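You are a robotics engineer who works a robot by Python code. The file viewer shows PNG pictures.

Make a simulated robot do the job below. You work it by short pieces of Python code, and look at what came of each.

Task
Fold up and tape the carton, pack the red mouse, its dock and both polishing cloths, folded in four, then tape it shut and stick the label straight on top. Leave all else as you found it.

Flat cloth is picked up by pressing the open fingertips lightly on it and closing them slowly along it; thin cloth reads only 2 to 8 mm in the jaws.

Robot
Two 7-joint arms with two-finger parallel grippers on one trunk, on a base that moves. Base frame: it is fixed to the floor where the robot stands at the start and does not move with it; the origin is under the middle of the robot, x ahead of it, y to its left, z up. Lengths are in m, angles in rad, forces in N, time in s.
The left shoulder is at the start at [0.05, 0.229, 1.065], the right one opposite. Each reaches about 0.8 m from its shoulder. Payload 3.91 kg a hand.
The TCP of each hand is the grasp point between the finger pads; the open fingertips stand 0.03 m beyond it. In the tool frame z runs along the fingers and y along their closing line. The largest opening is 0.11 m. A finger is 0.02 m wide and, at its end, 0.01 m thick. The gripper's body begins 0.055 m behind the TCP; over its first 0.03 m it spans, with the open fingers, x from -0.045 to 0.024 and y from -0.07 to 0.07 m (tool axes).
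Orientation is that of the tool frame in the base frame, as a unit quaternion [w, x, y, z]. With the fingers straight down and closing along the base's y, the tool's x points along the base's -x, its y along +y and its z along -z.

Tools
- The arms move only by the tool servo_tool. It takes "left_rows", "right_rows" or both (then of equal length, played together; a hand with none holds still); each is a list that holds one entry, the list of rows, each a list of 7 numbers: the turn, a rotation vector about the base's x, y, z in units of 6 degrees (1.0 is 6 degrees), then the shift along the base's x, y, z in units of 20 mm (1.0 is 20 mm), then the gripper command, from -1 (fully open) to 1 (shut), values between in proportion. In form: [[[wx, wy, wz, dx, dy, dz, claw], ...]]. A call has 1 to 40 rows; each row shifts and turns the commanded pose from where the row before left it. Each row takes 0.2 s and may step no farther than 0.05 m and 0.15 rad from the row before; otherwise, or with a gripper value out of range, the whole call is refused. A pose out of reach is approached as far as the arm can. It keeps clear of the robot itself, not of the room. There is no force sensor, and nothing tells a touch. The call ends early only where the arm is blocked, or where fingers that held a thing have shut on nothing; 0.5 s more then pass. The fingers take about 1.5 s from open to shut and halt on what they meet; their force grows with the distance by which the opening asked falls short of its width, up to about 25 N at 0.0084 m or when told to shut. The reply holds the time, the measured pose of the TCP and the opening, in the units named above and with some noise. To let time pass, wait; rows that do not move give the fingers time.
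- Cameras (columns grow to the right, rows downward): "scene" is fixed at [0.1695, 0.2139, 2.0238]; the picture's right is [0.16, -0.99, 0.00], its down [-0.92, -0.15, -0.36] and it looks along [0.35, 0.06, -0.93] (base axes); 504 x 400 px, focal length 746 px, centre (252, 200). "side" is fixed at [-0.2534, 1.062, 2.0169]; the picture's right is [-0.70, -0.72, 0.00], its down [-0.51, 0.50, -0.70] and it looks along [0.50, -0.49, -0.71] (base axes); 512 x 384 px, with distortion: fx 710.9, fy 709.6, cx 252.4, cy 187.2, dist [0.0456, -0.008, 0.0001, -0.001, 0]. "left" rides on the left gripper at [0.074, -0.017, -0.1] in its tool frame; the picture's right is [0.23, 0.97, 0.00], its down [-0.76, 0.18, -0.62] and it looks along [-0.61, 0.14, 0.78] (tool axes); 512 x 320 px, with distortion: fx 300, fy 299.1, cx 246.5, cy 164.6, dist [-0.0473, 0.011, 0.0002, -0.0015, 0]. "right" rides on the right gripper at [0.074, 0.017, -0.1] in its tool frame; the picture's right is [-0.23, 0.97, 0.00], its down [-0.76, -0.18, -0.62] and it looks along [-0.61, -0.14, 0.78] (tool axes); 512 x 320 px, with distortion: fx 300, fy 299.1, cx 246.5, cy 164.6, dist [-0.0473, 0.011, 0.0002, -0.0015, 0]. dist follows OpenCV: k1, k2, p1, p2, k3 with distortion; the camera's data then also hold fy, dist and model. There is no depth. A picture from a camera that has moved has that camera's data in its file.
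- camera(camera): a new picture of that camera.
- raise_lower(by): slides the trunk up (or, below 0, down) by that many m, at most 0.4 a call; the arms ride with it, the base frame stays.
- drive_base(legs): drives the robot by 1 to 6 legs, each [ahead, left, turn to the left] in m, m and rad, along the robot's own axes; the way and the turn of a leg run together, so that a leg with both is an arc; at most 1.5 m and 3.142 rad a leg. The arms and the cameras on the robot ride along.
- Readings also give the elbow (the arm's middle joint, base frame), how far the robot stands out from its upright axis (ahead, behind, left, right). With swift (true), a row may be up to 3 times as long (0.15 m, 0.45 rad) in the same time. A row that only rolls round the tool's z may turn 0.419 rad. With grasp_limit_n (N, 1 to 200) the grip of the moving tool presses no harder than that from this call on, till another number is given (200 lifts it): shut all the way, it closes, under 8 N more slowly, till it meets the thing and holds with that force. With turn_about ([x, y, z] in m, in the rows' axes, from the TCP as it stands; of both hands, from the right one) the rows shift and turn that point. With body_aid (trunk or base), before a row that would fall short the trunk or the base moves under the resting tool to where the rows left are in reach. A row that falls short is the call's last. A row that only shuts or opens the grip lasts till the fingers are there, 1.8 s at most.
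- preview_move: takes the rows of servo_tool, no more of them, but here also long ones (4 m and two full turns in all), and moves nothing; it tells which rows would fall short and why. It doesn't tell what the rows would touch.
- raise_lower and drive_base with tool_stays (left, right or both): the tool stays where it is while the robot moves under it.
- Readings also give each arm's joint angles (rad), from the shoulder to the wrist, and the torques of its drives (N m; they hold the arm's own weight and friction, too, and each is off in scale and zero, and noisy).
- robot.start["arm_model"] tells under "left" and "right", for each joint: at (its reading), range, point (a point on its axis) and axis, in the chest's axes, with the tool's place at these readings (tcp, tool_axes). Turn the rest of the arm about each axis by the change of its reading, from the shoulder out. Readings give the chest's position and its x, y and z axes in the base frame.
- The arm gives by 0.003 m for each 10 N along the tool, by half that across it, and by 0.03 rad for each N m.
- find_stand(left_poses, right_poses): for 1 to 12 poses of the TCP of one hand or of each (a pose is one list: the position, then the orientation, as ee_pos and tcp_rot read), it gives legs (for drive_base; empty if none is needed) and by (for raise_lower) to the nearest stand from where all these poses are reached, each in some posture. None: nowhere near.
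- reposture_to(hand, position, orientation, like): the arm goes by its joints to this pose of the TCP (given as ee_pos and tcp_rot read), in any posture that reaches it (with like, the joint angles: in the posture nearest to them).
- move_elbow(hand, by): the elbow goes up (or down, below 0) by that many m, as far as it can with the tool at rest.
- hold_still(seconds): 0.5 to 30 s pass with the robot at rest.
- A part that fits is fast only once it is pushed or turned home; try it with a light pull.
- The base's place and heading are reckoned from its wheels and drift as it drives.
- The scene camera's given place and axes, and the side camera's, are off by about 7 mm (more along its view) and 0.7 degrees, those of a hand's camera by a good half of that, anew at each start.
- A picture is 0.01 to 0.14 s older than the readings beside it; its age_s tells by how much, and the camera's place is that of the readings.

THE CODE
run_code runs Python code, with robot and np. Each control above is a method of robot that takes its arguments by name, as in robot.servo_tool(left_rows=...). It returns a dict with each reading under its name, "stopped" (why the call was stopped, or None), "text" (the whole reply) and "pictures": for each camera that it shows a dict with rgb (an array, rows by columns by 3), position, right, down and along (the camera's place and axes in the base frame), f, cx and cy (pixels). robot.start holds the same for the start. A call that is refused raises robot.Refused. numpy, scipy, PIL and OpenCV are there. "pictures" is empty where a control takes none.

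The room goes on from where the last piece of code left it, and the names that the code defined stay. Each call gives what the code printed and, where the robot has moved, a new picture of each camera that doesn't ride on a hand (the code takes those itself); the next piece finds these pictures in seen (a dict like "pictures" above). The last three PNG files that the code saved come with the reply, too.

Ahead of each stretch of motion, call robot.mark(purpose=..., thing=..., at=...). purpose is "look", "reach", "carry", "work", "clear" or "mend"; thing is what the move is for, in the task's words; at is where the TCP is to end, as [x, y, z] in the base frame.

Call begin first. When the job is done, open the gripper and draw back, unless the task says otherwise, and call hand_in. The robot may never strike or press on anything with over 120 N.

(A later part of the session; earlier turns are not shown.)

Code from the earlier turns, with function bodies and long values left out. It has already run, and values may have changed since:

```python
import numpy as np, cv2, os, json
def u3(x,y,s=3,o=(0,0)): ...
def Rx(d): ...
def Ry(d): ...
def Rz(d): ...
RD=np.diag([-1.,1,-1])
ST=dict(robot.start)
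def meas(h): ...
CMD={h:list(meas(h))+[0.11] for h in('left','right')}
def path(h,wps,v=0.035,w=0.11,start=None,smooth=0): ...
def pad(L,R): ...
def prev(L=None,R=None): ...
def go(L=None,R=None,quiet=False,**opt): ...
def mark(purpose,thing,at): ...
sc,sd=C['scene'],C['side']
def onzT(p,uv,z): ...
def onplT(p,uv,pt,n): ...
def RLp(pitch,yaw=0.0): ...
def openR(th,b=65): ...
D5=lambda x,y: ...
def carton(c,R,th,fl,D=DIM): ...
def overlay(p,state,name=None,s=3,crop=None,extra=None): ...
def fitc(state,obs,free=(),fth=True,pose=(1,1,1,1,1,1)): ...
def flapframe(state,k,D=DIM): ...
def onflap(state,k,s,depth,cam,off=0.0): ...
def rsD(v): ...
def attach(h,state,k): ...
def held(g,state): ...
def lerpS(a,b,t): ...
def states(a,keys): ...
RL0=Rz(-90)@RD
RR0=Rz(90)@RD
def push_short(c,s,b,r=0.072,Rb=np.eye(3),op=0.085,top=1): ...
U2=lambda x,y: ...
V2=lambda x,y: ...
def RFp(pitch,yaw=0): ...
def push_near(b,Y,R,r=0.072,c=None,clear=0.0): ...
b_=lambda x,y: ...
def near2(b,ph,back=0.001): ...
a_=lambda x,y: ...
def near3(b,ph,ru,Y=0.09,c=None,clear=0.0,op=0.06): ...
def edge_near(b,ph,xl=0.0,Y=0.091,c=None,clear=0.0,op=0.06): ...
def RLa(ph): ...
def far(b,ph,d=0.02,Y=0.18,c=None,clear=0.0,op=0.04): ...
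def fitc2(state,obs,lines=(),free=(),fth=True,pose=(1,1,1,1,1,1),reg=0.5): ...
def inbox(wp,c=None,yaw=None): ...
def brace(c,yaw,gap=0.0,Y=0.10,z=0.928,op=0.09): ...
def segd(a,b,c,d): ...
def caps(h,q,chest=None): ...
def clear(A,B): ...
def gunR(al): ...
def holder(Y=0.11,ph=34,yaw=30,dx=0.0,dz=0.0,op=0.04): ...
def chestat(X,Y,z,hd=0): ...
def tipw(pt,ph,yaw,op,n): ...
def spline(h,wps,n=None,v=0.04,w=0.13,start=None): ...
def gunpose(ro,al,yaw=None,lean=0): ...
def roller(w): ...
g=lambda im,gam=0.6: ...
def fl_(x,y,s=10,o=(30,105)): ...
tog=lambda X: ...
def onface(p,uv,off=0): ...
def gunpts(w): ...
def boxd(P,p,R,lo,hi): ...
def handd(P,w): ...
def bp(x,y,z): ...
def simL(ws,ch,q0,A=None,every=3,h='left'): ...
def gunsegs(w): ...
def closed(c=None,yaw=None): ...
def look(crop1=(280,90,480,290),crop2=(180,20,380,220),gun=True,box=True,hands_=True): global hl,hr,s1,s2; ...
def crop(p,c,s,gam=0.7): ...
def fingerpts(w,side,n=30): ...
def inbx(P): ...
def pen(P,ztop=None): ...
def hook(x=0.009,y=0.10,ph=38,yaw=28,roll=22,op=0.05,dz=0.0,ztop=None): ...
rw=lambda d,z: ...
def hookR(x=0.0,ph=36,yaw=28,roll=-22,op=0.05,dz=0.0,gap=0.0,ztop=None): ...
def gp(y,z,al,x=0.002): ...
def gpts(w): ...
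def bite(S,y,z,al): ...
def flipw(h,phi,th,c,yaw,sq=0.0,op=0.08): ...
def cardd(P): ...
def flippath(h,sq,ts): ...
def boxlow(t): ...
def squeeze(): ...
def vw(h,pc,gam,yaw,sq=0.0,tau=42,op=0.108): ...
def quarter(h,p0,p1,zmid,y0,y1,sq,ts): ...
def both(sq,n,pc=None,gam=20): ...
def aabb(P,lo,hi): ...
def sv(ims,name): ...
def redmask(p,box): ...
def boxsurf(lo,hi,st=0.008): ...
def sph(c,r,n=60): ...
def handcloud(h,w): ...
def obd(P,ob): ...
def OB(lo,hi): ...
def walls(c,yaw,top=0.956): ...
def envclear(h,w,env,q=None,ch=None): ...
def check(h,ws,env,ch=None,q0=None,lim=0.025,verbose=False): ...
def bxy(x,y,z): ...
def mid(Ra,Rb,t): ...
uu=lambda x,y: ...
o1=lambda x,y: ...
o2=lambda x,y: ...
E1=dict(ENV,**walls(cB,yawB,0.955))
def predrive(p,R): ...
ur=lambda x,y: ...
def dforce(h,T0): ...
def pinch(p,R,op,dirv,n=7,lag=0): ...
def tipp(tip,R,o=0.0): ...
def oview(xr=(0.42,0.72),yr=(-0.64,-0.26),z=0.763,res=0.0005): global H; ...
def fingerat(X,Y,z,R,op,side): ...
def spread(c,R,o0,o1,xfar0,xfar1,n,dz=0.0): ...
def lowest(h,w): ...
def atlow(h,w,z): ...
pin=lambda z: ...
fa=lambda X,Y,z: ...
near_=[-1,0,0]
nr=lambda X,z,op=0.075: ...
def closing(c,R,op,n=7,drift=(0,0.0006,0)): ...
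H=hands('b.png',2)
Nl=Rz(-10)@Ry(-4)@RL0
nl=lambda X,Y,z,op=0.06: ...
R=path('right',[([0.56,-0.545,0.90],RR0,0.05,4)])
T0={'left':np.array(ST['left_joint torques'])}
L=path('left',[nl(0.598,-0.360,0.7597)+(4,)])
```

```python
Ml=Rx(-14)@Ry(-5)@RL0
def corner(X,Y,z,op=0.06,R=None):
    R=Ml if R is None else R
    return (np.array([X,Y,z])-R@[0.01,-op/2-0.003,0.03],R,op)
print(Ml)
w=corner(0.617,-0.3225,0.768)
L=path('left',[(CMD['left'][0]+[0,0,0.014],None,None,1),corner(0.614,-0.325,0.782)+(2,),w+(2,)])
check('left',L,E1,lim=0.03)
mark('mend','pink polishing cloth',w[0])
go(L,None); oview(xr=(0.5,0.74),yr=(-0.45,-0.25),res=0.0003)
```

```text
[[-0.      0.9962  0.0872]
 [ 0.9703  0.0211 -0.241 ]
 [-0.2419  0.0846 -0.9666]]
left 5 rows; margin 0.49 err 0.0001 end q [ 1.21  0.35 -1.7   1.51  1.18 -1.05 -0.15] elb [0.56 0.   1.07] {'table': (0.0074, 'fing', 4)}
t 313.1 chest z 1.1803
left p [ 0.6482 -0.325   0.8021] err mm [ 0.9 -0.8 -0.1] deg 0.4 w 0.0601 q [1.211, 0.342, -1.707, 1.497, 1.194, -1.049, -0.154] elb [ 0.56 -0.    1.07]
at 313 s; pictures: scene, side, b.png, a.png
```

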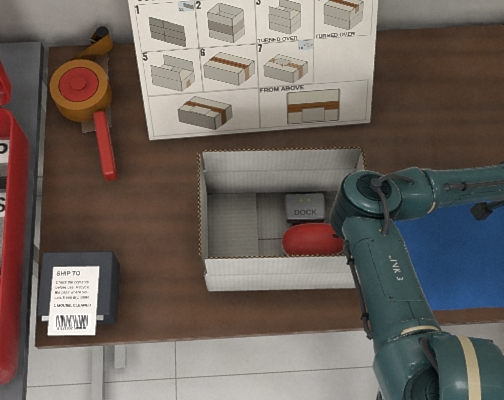

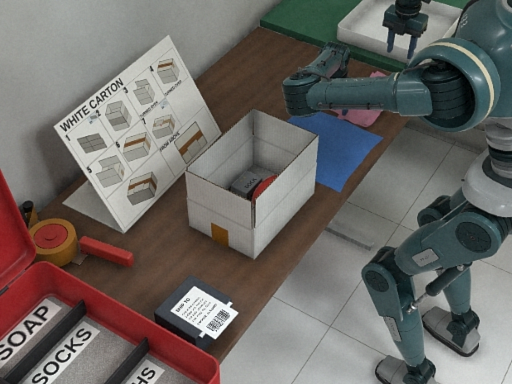

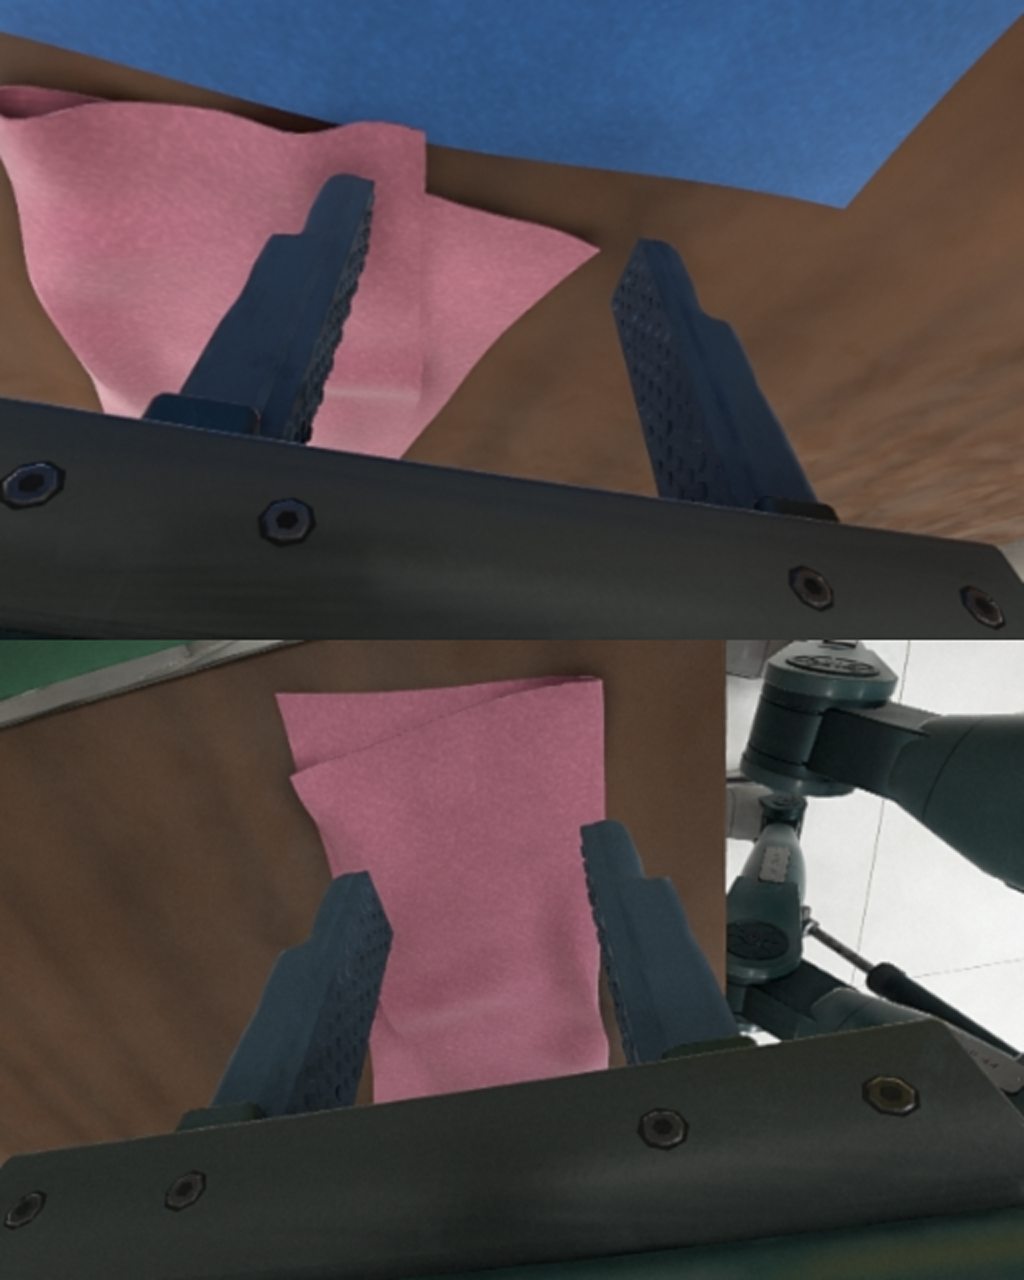

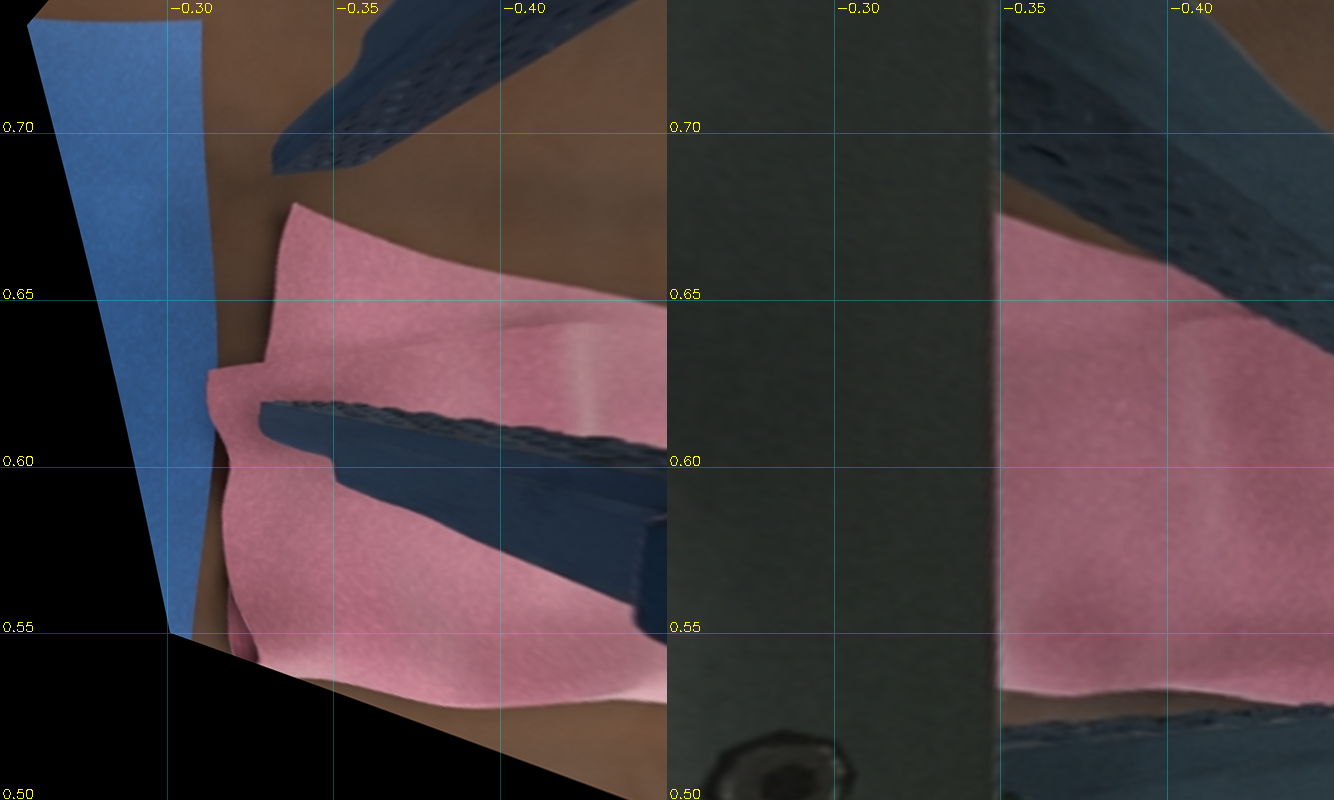

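```python
T0={'left':np.array(ST['left_joint torques'])}
go(path('left',[corner(0.617,-0.3210,0.7578)+(2,)]),None); print(dforce('left',T0['left']))
L=path('left',[corner(0.643,-0.3215,0.7580)+(4,)])
go(L,None); oview(xr=(0.5,0.74),yr=(-0.62,-0.25),res=0.0005)
```

```text
t 313.7 chest z 1.1804
left p [ 0.6484 -0.3241  0.7939] err mm [ 1.1 -1.3  1.9] deg 0.4 w 0.0601 q [1.197, 0.339, -1.71, 1.48, 1.189, -1.035, -0.164] elb [ 0.56 -0.    1.07]
(array([ 0.5, -0.9, -4.1]), array([-1.73,  0.11, -0.89, -0.43, -0.06, -0.03, -0.02]))
t 314.9 chest z 1.1803
left p [ 0.6737 -0.324   0.7938] err mm [ 0.4 -0.7  1.6] deg 0.8 w 0.0605 q [1.197, 0.312, -1.684, 1.368, 1.248, -1.033, -0.271] elb [ 0.56 -0.01  1.07]
at 315 s; pictures: scene, side, b.png, a.png
```

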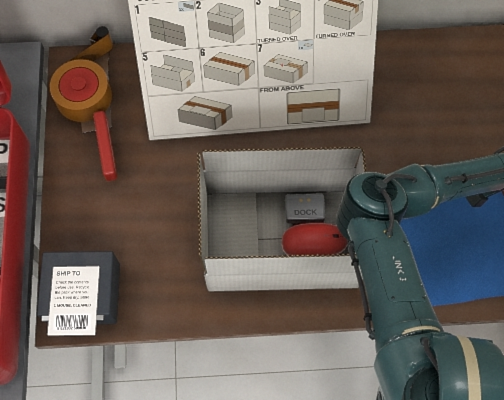

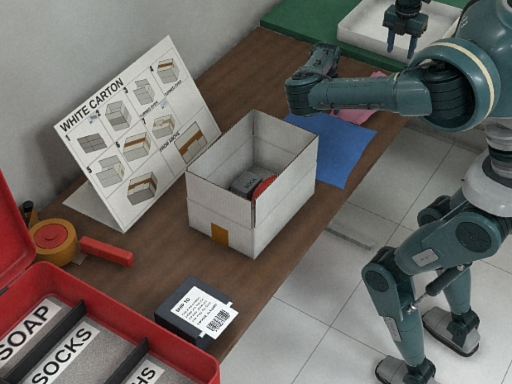

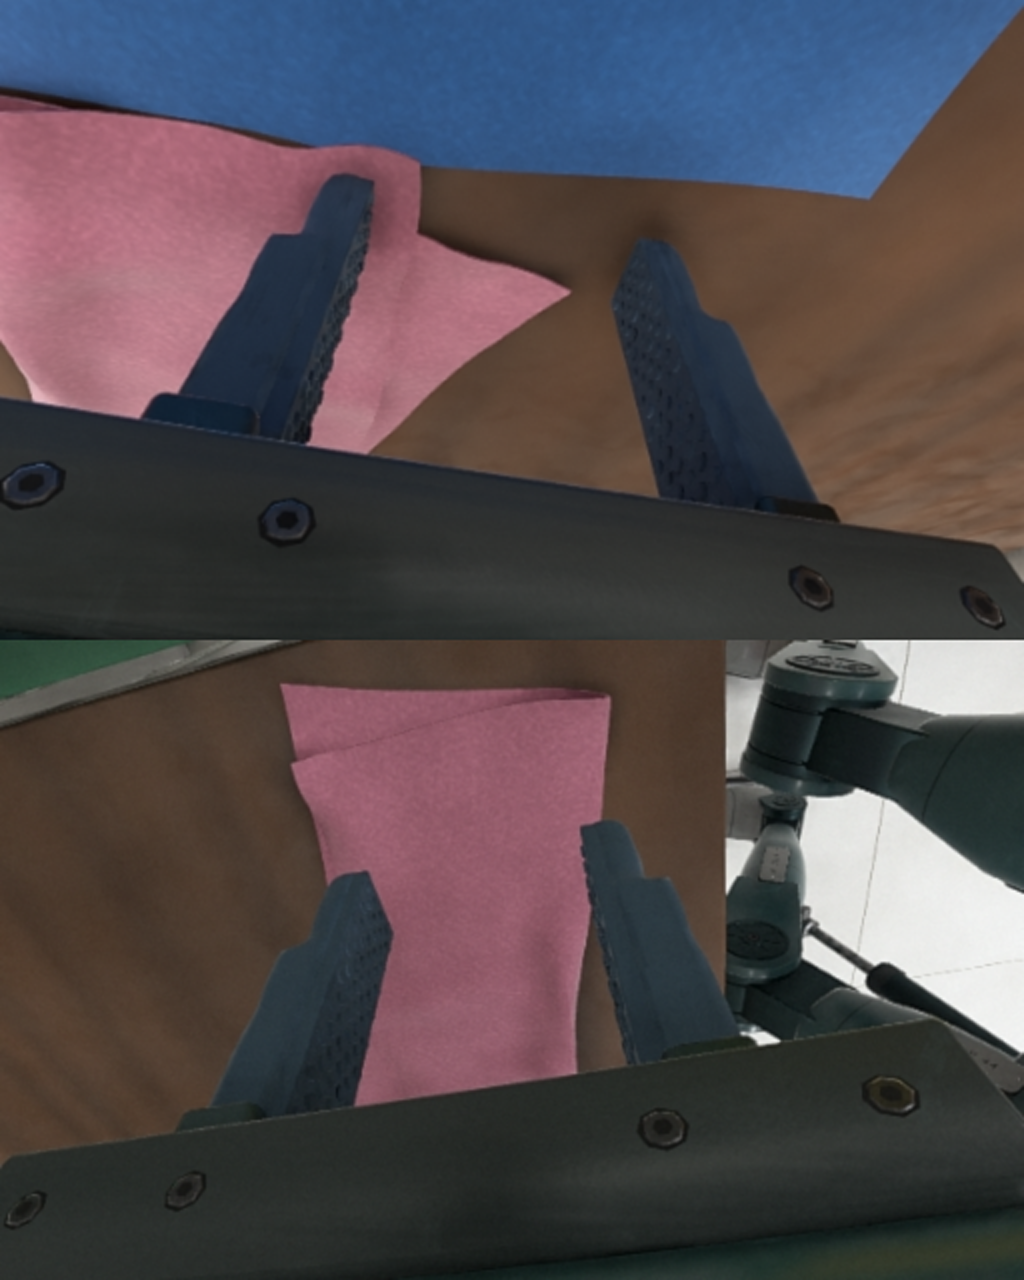

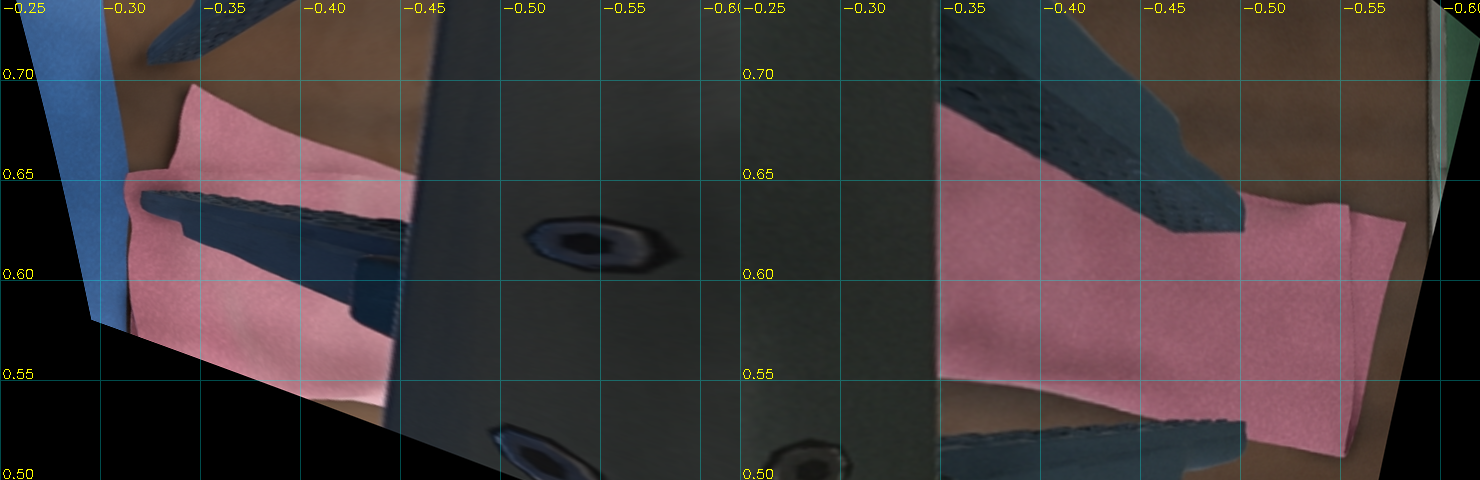

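```python
Mr=Rz(-14)@Rx(30)@Ry(6)@RR0
def cornerR(X,Y,z,op=0.08):
    s=np.sign(Mr[0,1]); w=(np.array([X,Y,z])-Mr@[0.01,s*op/2,0.03],Mr,op); return w
hl=H['left']
print([np.round(onzT(hl,uu(*u),0.7605),4) for u in[(570,292),(490,345),(435,392),(372,452),(420,232),(420,163),(385,400)]])
pinw=cornerR(0.667,-0.392,0.764)
R=path('right',[cornerR(0.660,-0.45,0.83)+(4,),cornerR(0.667,-0.394,0.785)+(2,),pinw+(2,)])
QR=check('right',R,E1); ql=np.array(ST['left_joint angles'])
print([clear(caps('left',ql),caps('right',q)) for q in QR]); print(lowest('right',pinw))
A=np.vstack(list(handcloud('left',corner(0.643,-0.326,0.76)).values())); B=np.vstack(list(handcloud('right',pinw).values()))
from scipy.spatial import cKDTree
print(cKDTree(A).query(B)[0].min())
prev(None,R)
```

```text
[array([ 0.6994, -0.349 ,  0.7605]), array([ 0.6838, -0.3779,  0.7605]), array([ 0.6718, -0.4089,  0.7605]), array([ 0.6543, -0.4607,  0.7605]), array([ 0.6567, -0.3359,  0.7605]), array([ 0.6539, -0.3157,  0.7605]), array([ 0.6557, -0.418 ,  0.7605])]
right 8 rows; margin 0.66 err 0.0002 end q [ 1.11  0.56 -1.59  1.46  1.65 -0.91 -0.78] elb [ 0.41 -0.68  1.06] {'table': (0.0031, 'fing', 7)}
[(np.float64(0.159), 'motor', 'fing'), (np.float64(0.129), 'motor', 'fing'), (np.float64(0.098), 'motor', 'fing'), (np.float64(0.069), 'motor', 'fing'), (np.float64(0.051), 'motor', 'fing'), (np.float64(0.024), 'fing', 'fing'), (np.float64(0.022), 'fing', 'fing'), (np.float64(0.02), 'fing', 'fing')]
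0.7630947569539166
0.026377879261235027
every row is in reach
at 315 s; pictures: scene, side
```

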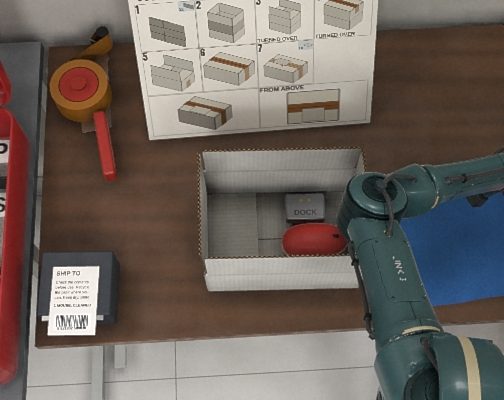

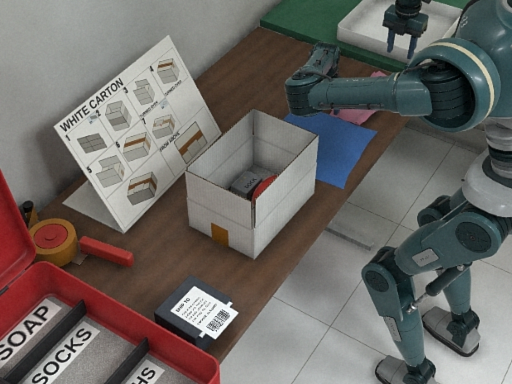

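```python
R=path('right',[cornerR(0.662,-0.45,0.83)+(4,),cornerR(0.670,-0.394,0.785)+(2,),cornerR(0.670,-0.392,0.768)+(1,),cornerR(0.670,-0.392,0.7605)+(2,)])
L=[tuple(CMD['left'])]*5+path('left',[corner(0.643,-0.322,0.766)+(1,),corner(0.643,-0.3265,0.765)+(1,),corner(0.643,-0.3265,0.7582)+(2,)])
mark('mend','pink polishing cloth',R[-1][0])
go(L,R)
ez=meas('right')[0][2]-CMD['right'][0][2]
if ez>0.0008:
    go(path('left',[corner(0.674,-0.332,0.7583)+(5,)]),None)
oview(xr=(0.5,0.74),yr=(-0.62,-0.25),res=0.0005)
```

```text
t 316.9 chest z 1.1804
left p [ 0.6738 -0.3291  0.7944] err mm [ 0.6 -0.8  2. ] deg 0.3 w 0.0601 q [1.196, 0.298, -1.681, 1.356, 1.239, -1.035, -0.265] elb [ 0.56 -0.01  1.07]
right p [ 0.6339 -0.3905  0.7977] err mm [1.5 0.7 2.7] deg 0.6 w 0.0799 q [1.086, 0.552, -1.557, 1.44, 1.632, -0.925, -0.792] elb [ 0.41 -0.67  1.05]
t 318.2 chest z 1.1802
left p [ 0.7047 -0.3347  0.7941] err mm [ 0.5 -1.   1.6] deg 0.6 w 0.0605 q [1.21, 0.237, -1.672, 1.192, 1.325, -1.023, -0.393] elb [ 0.56 -0.03  1.07]
at 318 s; pictures: scene, side, b.png, a.png
```

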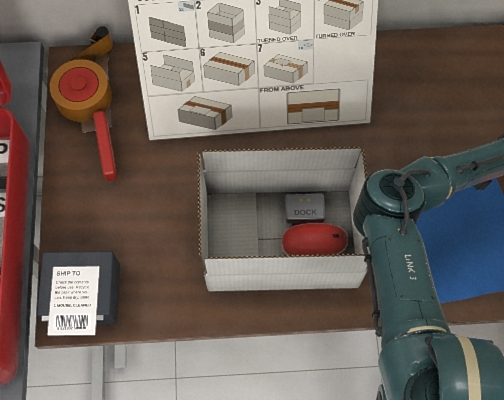

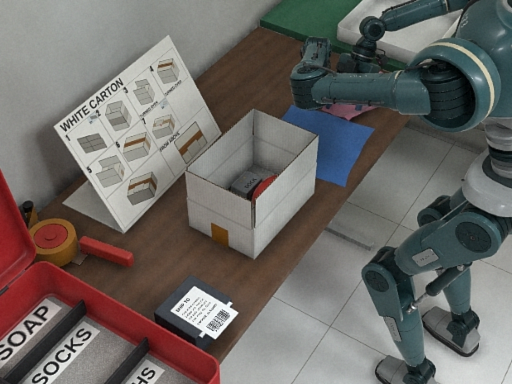

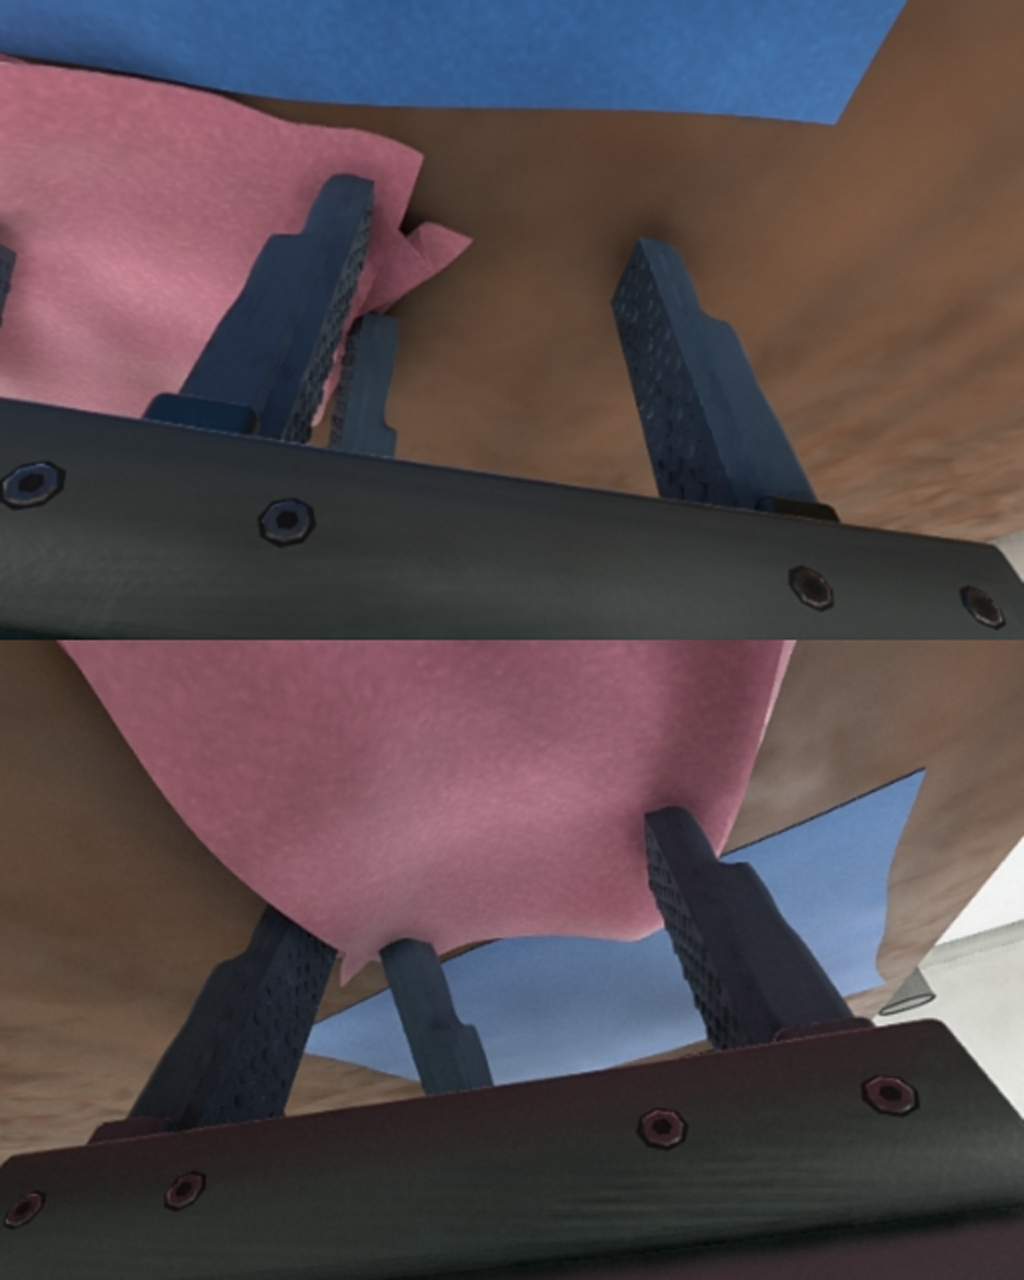

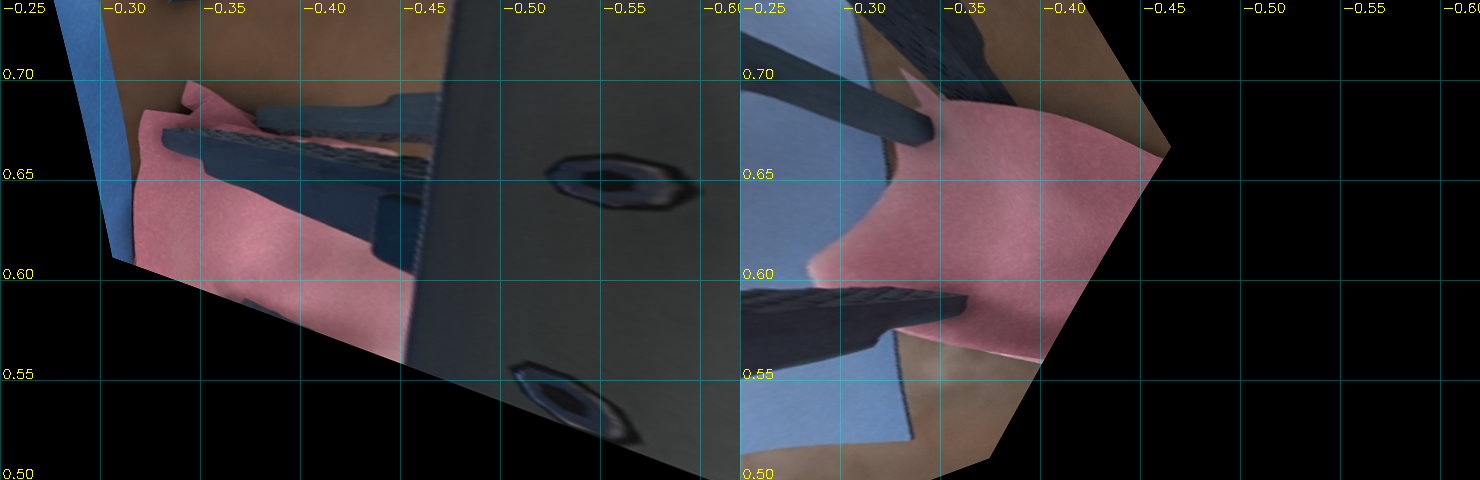

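```python
G2=Rz(-13)@RD
L=path('left',[(CMD['left'][0]+[0,0.002,0.015],None,None,1),(CMD['left'][0]+[-0.005,0.004,0.045],None,None,1)])
L+=spline('left',[([0.65,-0.37,0.89],mid(Ml,G2,0.5),None),([0.60,-0.44,0.90],G2,0.055)],start=L[-1],w=0.14)
R=path('right',[(CMD['right'][0]+[0.008,-0.003,0.008],None,None,1),(CMD['right'][0]+[0.012,-0.02,0.04],None,None,1)])
R+=spline('right',[([0.63,-0.53,0.90],mid(Mr,RR0,0.4),None),([0.60,-0.63,0.96],Rx(15)@RR0,0.05)],start=R[-1],n=7)
L,R=pad(L,R)
QL=check('left',L,E1,lim=0.03); QR=check('right',R,E1); print(min(clear(caps('left',a),caps('right',b)) for a,b in zip(QL[2:],QR[2:])),clear(caps('left',QL[-1]),caps('right',QR[-1])))
mark('reach','pink polishing cloth',[0.605,-0.45,0.79])
go(L,R); oview(xr=(0.46,0.76),yr=(-0.62,-0.25))
```

```text
left 12 rows; margin 0.28 err 0.0000 end q [ 1.34 -0.12 -1.57  1.2   1.35 -1.52  1.27] elb [ 0.56 -0.14  1.11] {'table': (0.0127, 'fing', 0)}
right 12 rows; margin 0.58 err 0.0000 end q [ 1.42  1.07 -1.49  1.63  1.74 -1.43 -1.2 ] elb [ 0.32 -0.78  1.16] {'table': (0.0076, 'fing', 0)}
(np.float64(0.057), 'fing', 'fing') (np.float64(0.085), 'body', 'fing')
t 321.2 chest z 1.1794
left p [ 0.601  -0.4406  0.8998] err mm [ 1.  -0.6 -0.2] deg 0.2 w 0.0542 q [1.333, -0.122, -1.557, 1.194, 1.337, -1.527, 1.258] elb [ 0.56 -0.14  1.11]
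right p [ 0.6009 -0.6292  0.9592] err mm [ 0.9  0.8 -0.8] deg 0.2 w 0.0499 q [1.428, 1.065, -1.492, 1.63, 1.742, -1.431, -1.201] elb [ 0.32 -0.77  1.16]
at 321 s; pictures: scene, side, b.png, a.png
```

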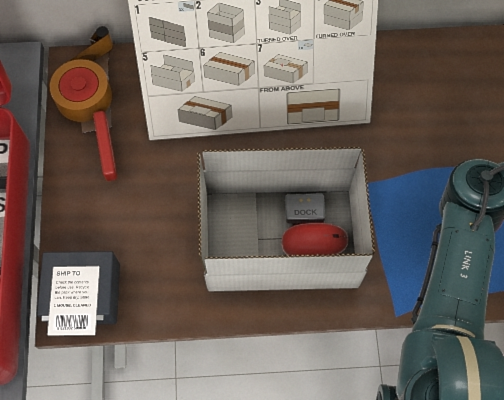

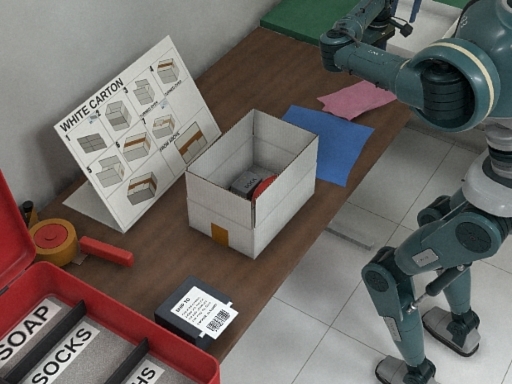

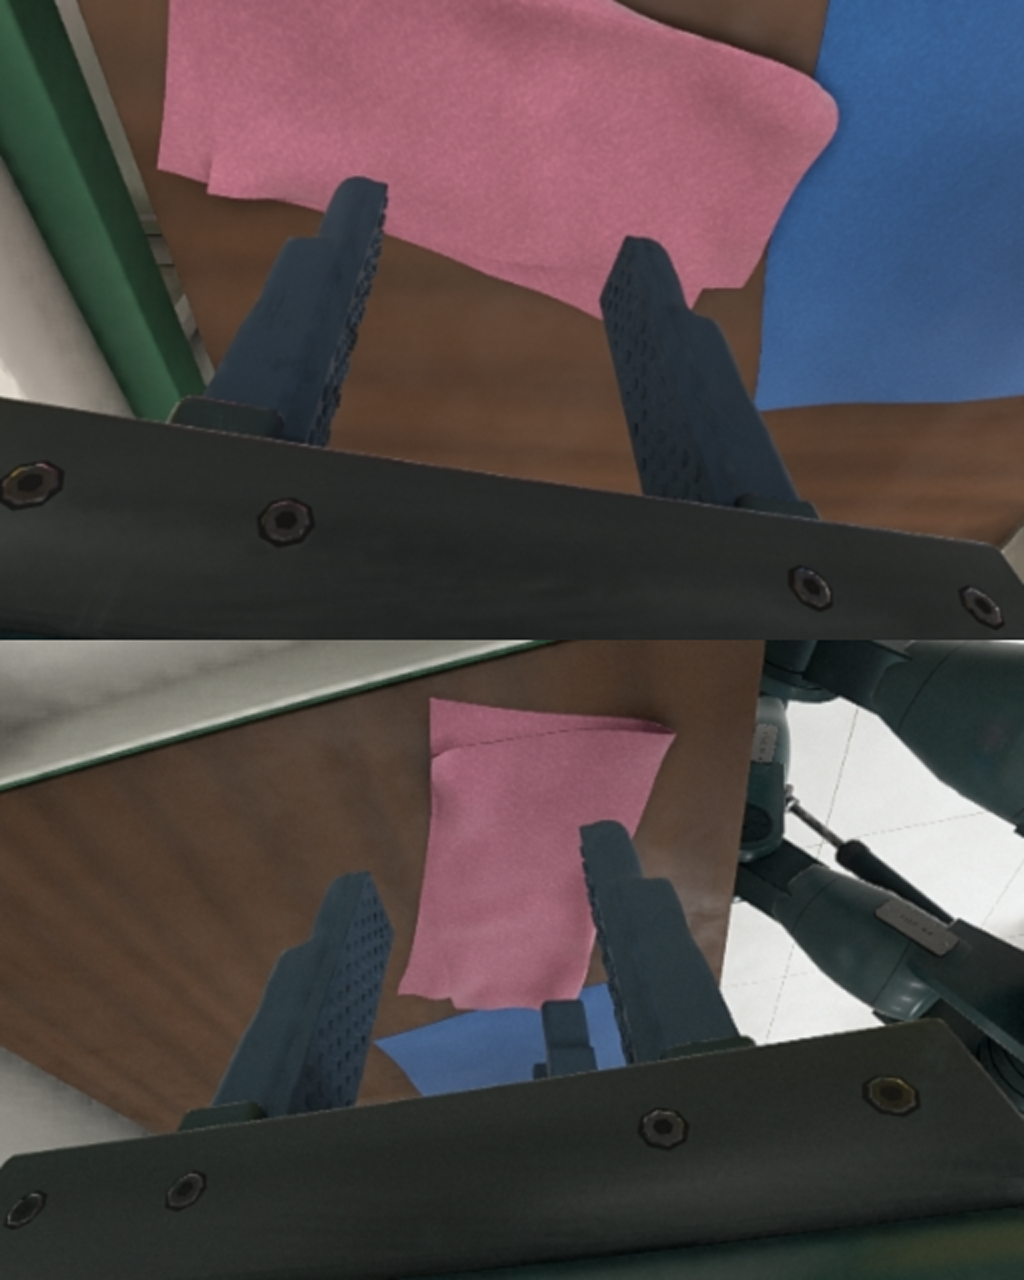

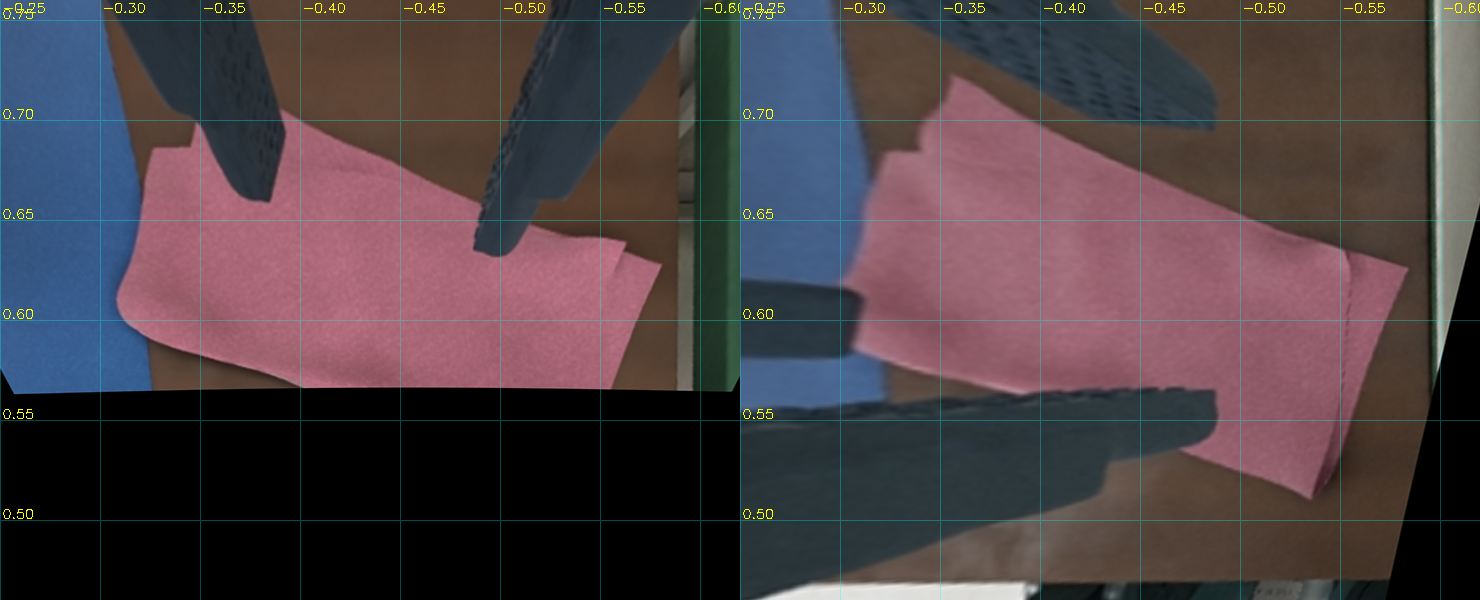

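```python
def dirs(yaw): return Rz(yaw)@np.array([1.,0,0]),Rz(yaw)@np.array([0,1.,0])
nL,aL=dirs(-28); nR,aR=dirs(-22)
BLc=np.array([0.722,-0.356,0]); BRc=np.array([0.627,-0.582,0])
Gl=Rz(-28)@Ry(-0.5)@RL0; Gr=Rz(-22)@RR0
cL=BLc-0.011*aL-0.015*nL+[0,0,0.7875]; cR_=BRc+0.004*aR-0.0175*nR+[0,0,0.7897]
L=spline('left',[([0.66,-0.39,0.885],mid(G2,Gl,0.55),0.04),(cL+[0,0,0.03],Gl,0.022)],w=0.14)
R=spline('right',[([0.605,-0.595,0.90],mid(CMD['right'][1],Gr,0.6),0.035),(cR_+[0,0,0.03],Gr,0.026)],n=len(L))
E1['tray']=OB([0.50,-0.95,0.78],[0.83,-0.625,0.838])
QL=check('left',L,E1,lim=0.03); QR=check('right',R,E1,lim=0.04); print(min(clear(caps('left',a),caps('right',b)) for a,b in zip(QL,QR)))
print(envclear('right',(cR_,Gr,0.026),{k:E1[k] for k in('tray','green')}))
mark('mend','pink polishing cloth',cL)
go(L,R); oview(xr=(0.52,0.77),yr=(-0.62,-0.28),res=0.0004,z=0.761)
```

```text
left 14 rows; margin 0.31 err 0.0002 end q [ 1.28  0.01 -1.68  0.94  1.39 -1.3  -0.92] elb [ 0.56 -0.1   1.09] {'table': (0.0273, 'fing', 13)}
right 14 rows; margin 0.59 err 0.0000 end q [ 1.26  0.8  -1.68  1.59  1.34 -1.25 -0.52] elb [ 0.38 -0.73  1.11] {'table': (0.0297, 'fing', 13), 'green': (0.0047, 'fing', 13), 'tray': (0.0255, 'fing', 8)}
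(np.float64(0.089), 'body', 'motor')
{'tray': (np.float64(0.007314701983484229), 'body'), 'green': (np.float64(-0.0003726525780201606), 'fing')}
t 324.4 chest z 1.1797
left p [ 0.7053 -0.3591  0.8174] err mm [ 1.7 -0.4 -0.1] deg 0.8 w 0.0221 q [1.271, -0.002, -1.665, 0.915, 1.379, -1.321, -0.937] elb [ 0.56 -0.11  1.09]
right p [ 0.6132 -0.5714  0.8187] err mm [ 0.9  0.3 -1. ] deg 0.3 w 0.0256 q [1.257, 0.799, -1.67, 1.581, 1.342, -1.25, -0.525] elb [ 0.38 -0.73  1.11]
at 324 s; pictures: scene, side, b.png, a.png
```

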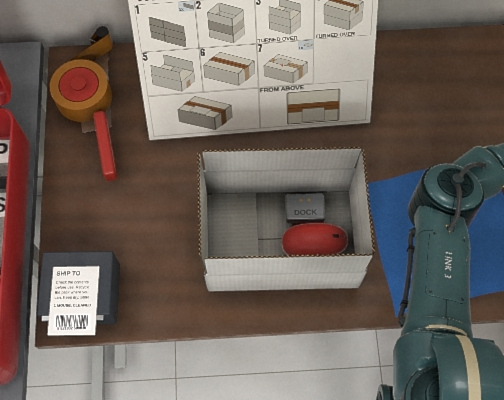

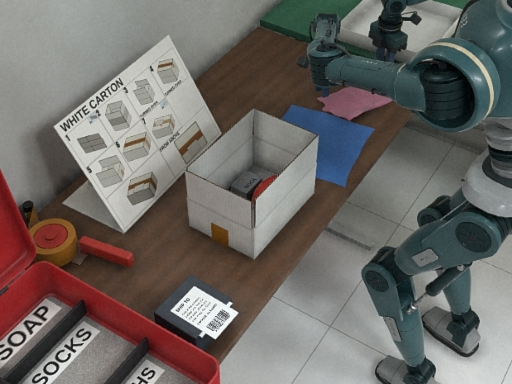

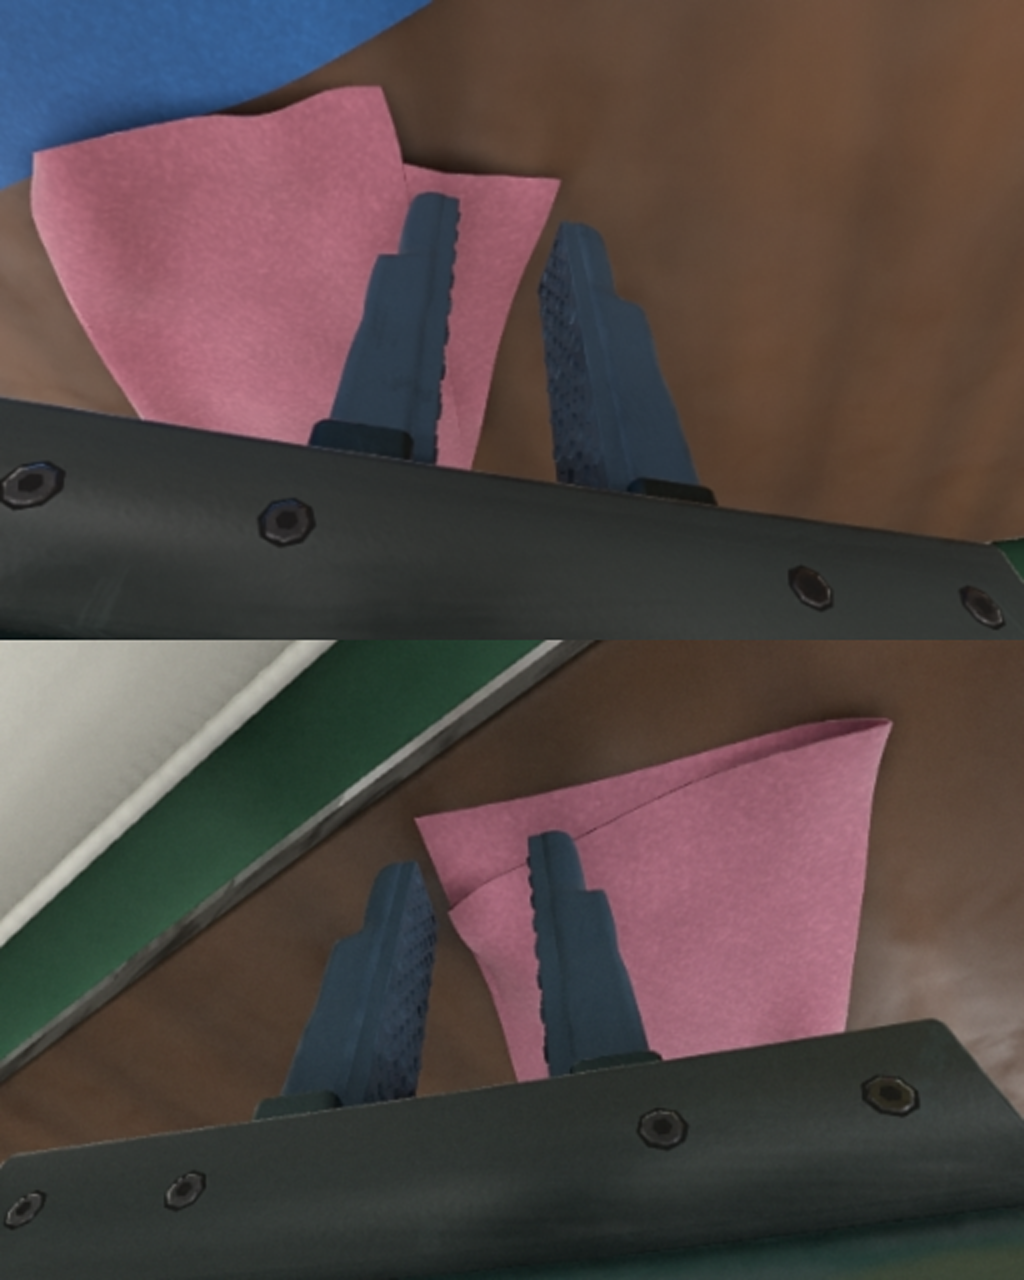

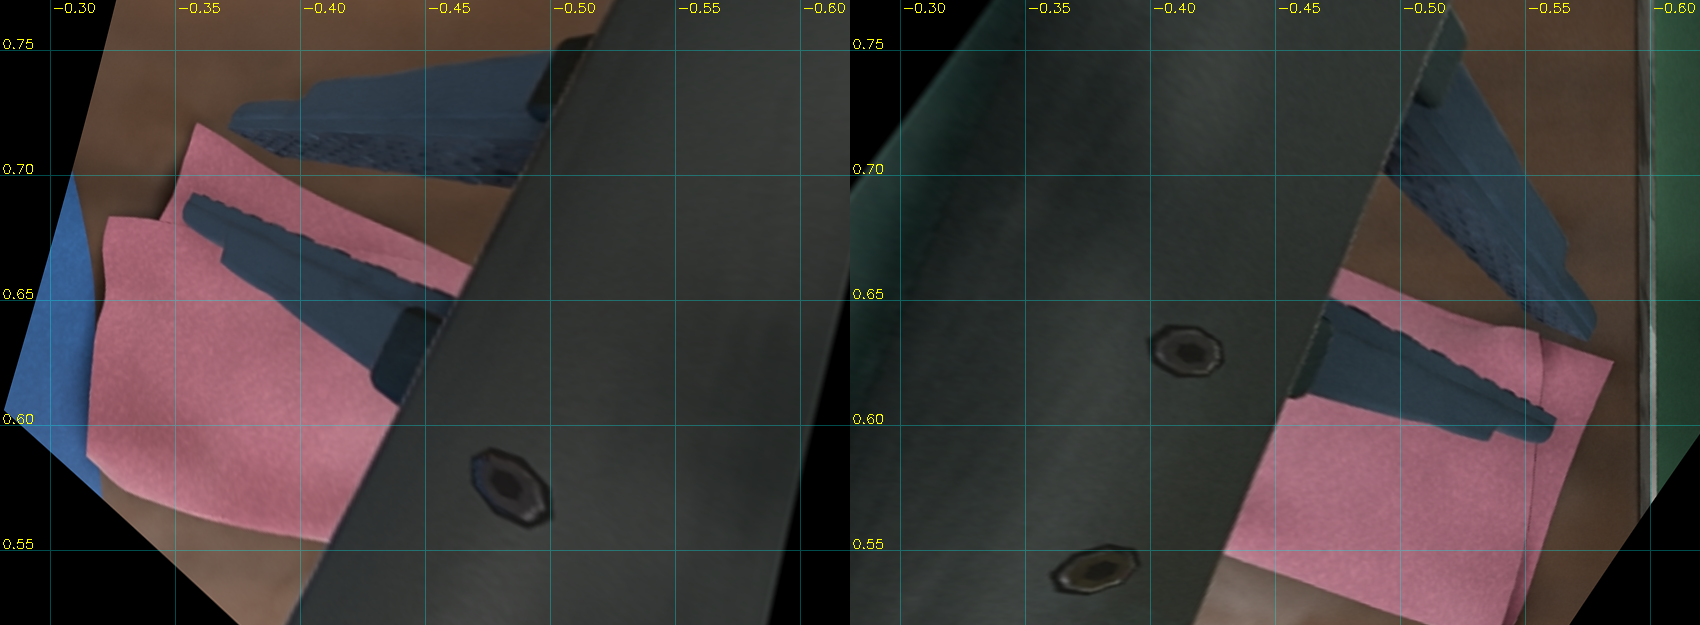

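```python
hl,hr=H['left'],H['right']
b=onzT(sd,u3(350,160,4,(250,0)),0.783); print('tray bottom',b,'rim',onplT(sd,u3(352,100,4,(250,0)),b,[0,1,0]),onplT(sd,u3(712,218,4,(250,0)),b,[0,1,0]))
print('green edge',[np.round(onzT(hr,ur(*u),0.783),3) for u in[(0,920),(330,645)]])
BLc=onzT(hl,uu(561,179),0.7608); e1=onzT(hl,uu(513,300),0.7608); e2=onzT(hl,uu(470,175),0.7608); t1=onzT(hl,uu(404,165),0.7615); t2=onzT(hl,uu(452,400),0.7615)
print(BLc,e1,e2,t1,t2)
for nm,P in(('corner',BLc),('free edge',e1),('left edge',e2),('top edge',t1),('top edge',t2)): print(nm,np.round([(P-cL)@nL,(P-cL)@aL],4))
BRc=onzT(hr,ur(414,818),0.7625)
for nm,u in(('corner',(414,818)),('right edge',(560,793)),('free edge',(448,905)),('top edge',(520,866)),('top edge',(590,832)),('top c',(448,911))):
    P=onzT(hr,ur(*u),0.7625); print(nm,np.round([(P-cR_)@nR,(P-cR_)@aR],4))
```

```text
tray bottom [ 0.7962 -0.6251  0.783 ] rim [ 0.7993 -0.6251  0.8353] [ 0.5056 -0.6251  0.8372]
green edge [array([ 0.728, -0.635,  0.783]), array([ 0.607, -0.631,  0.783])]
[ 0.7213 -0.3586  0.7608] [ 0.6993 -0.3939  0.7608] [ 0.6981 -0.3513  0.7608] [ 0.6823 -0.3439  0.7615] [ 0.6683 -0.4298  0.7615]
corner [0.0156 0.0084]
free edge [ 0.0128 -0.0331]
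left edge [-0.0082  0.0039]
top edge [-0.0257  0.003 ]
top edge [ 0.0023 -0.0794]
corner [ 0.0171 -0.0083]
right edge [-0.0231 -0.0064]
free edge [0.0156 0.0212]
top edge [-0.0083  0.0129]
top edge [-0.0295  0.0067]
top c [0.0162 0.0232]
at 324 s; pictures: none, as the robot has not moved
```

```python
cL2=cL-0.004*aL-0.001*nL; cR2=cR_-0.003*aR
L=path('left',[(cL2+[0,0,0.010],Gl,0.022,1),(cL2+[0,0,0.004],None,None,1),(cL2,None,None,1),(cL2,None,None,1)])
R=path('right',[(cR2+[0,0,0.010],Gr,0.026,1),(cR2+[0,0,0.004],None,None,1),(cR2,None,None,1),(cR2,None,None,1)])
mark('mend','pink polishing cloth',cL2)
go(L,R)
go(pinch(cL2,Gl,0.022,-nL,n=4)+[(cL2-0.009*nL,Gl,0.0)],pinch(cR2,Gr,0.026,-nR,n=4)+[(cR2-0.011*nR,Gr,0.0)])
oview(xr=(0.52,0.77),yr=(-0.62,-0.28),res=0.0004,z=0.761)
```

```text
t 325.3 chest z 1.1807
left p [ 0.7019 -0.3634  0.7914] err mm [ 1.  -1.7  3.9] deg 0.5 w 0.0223 q [1.218, -0.045, -1.676, 0.829, 1.356, -1.276, -0.967] elb [ 0.55 -0.12  1.07]
right p [ 0.6122 -0.5743  0.7931] err mm [1.  0.2 3.4] deg 0.4 w 0.0257 q [1.223, 0.777, -1.703, 1.527, 1.326, -1.185, -0.543] elb [ 0.38 -0.73  1.1 ]
t 326.6 chest z 1.1809
left p [ 0.695  -0.3599  0.7912] err mm [ 2.1 -2.3  3.7] deg 0.4 w 0.0 q [1.23, -0.009, -1.705, 0.908, 1.37, -1.257, -0.927] elb [ 0.56 -0.11  1.08]
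right p [ 0.6036 -0.5699  0.793 ] err mm [2.7 0.5 3.3] deg 0.7 w 0.0 q [1.218, 0.796, -1.709, 1.576, 1.302, -1.182, -0.506] elb [ 0.38 -0.73  1.1 ]
at 327 s; pictures: scene, side, b.png, a.png
```

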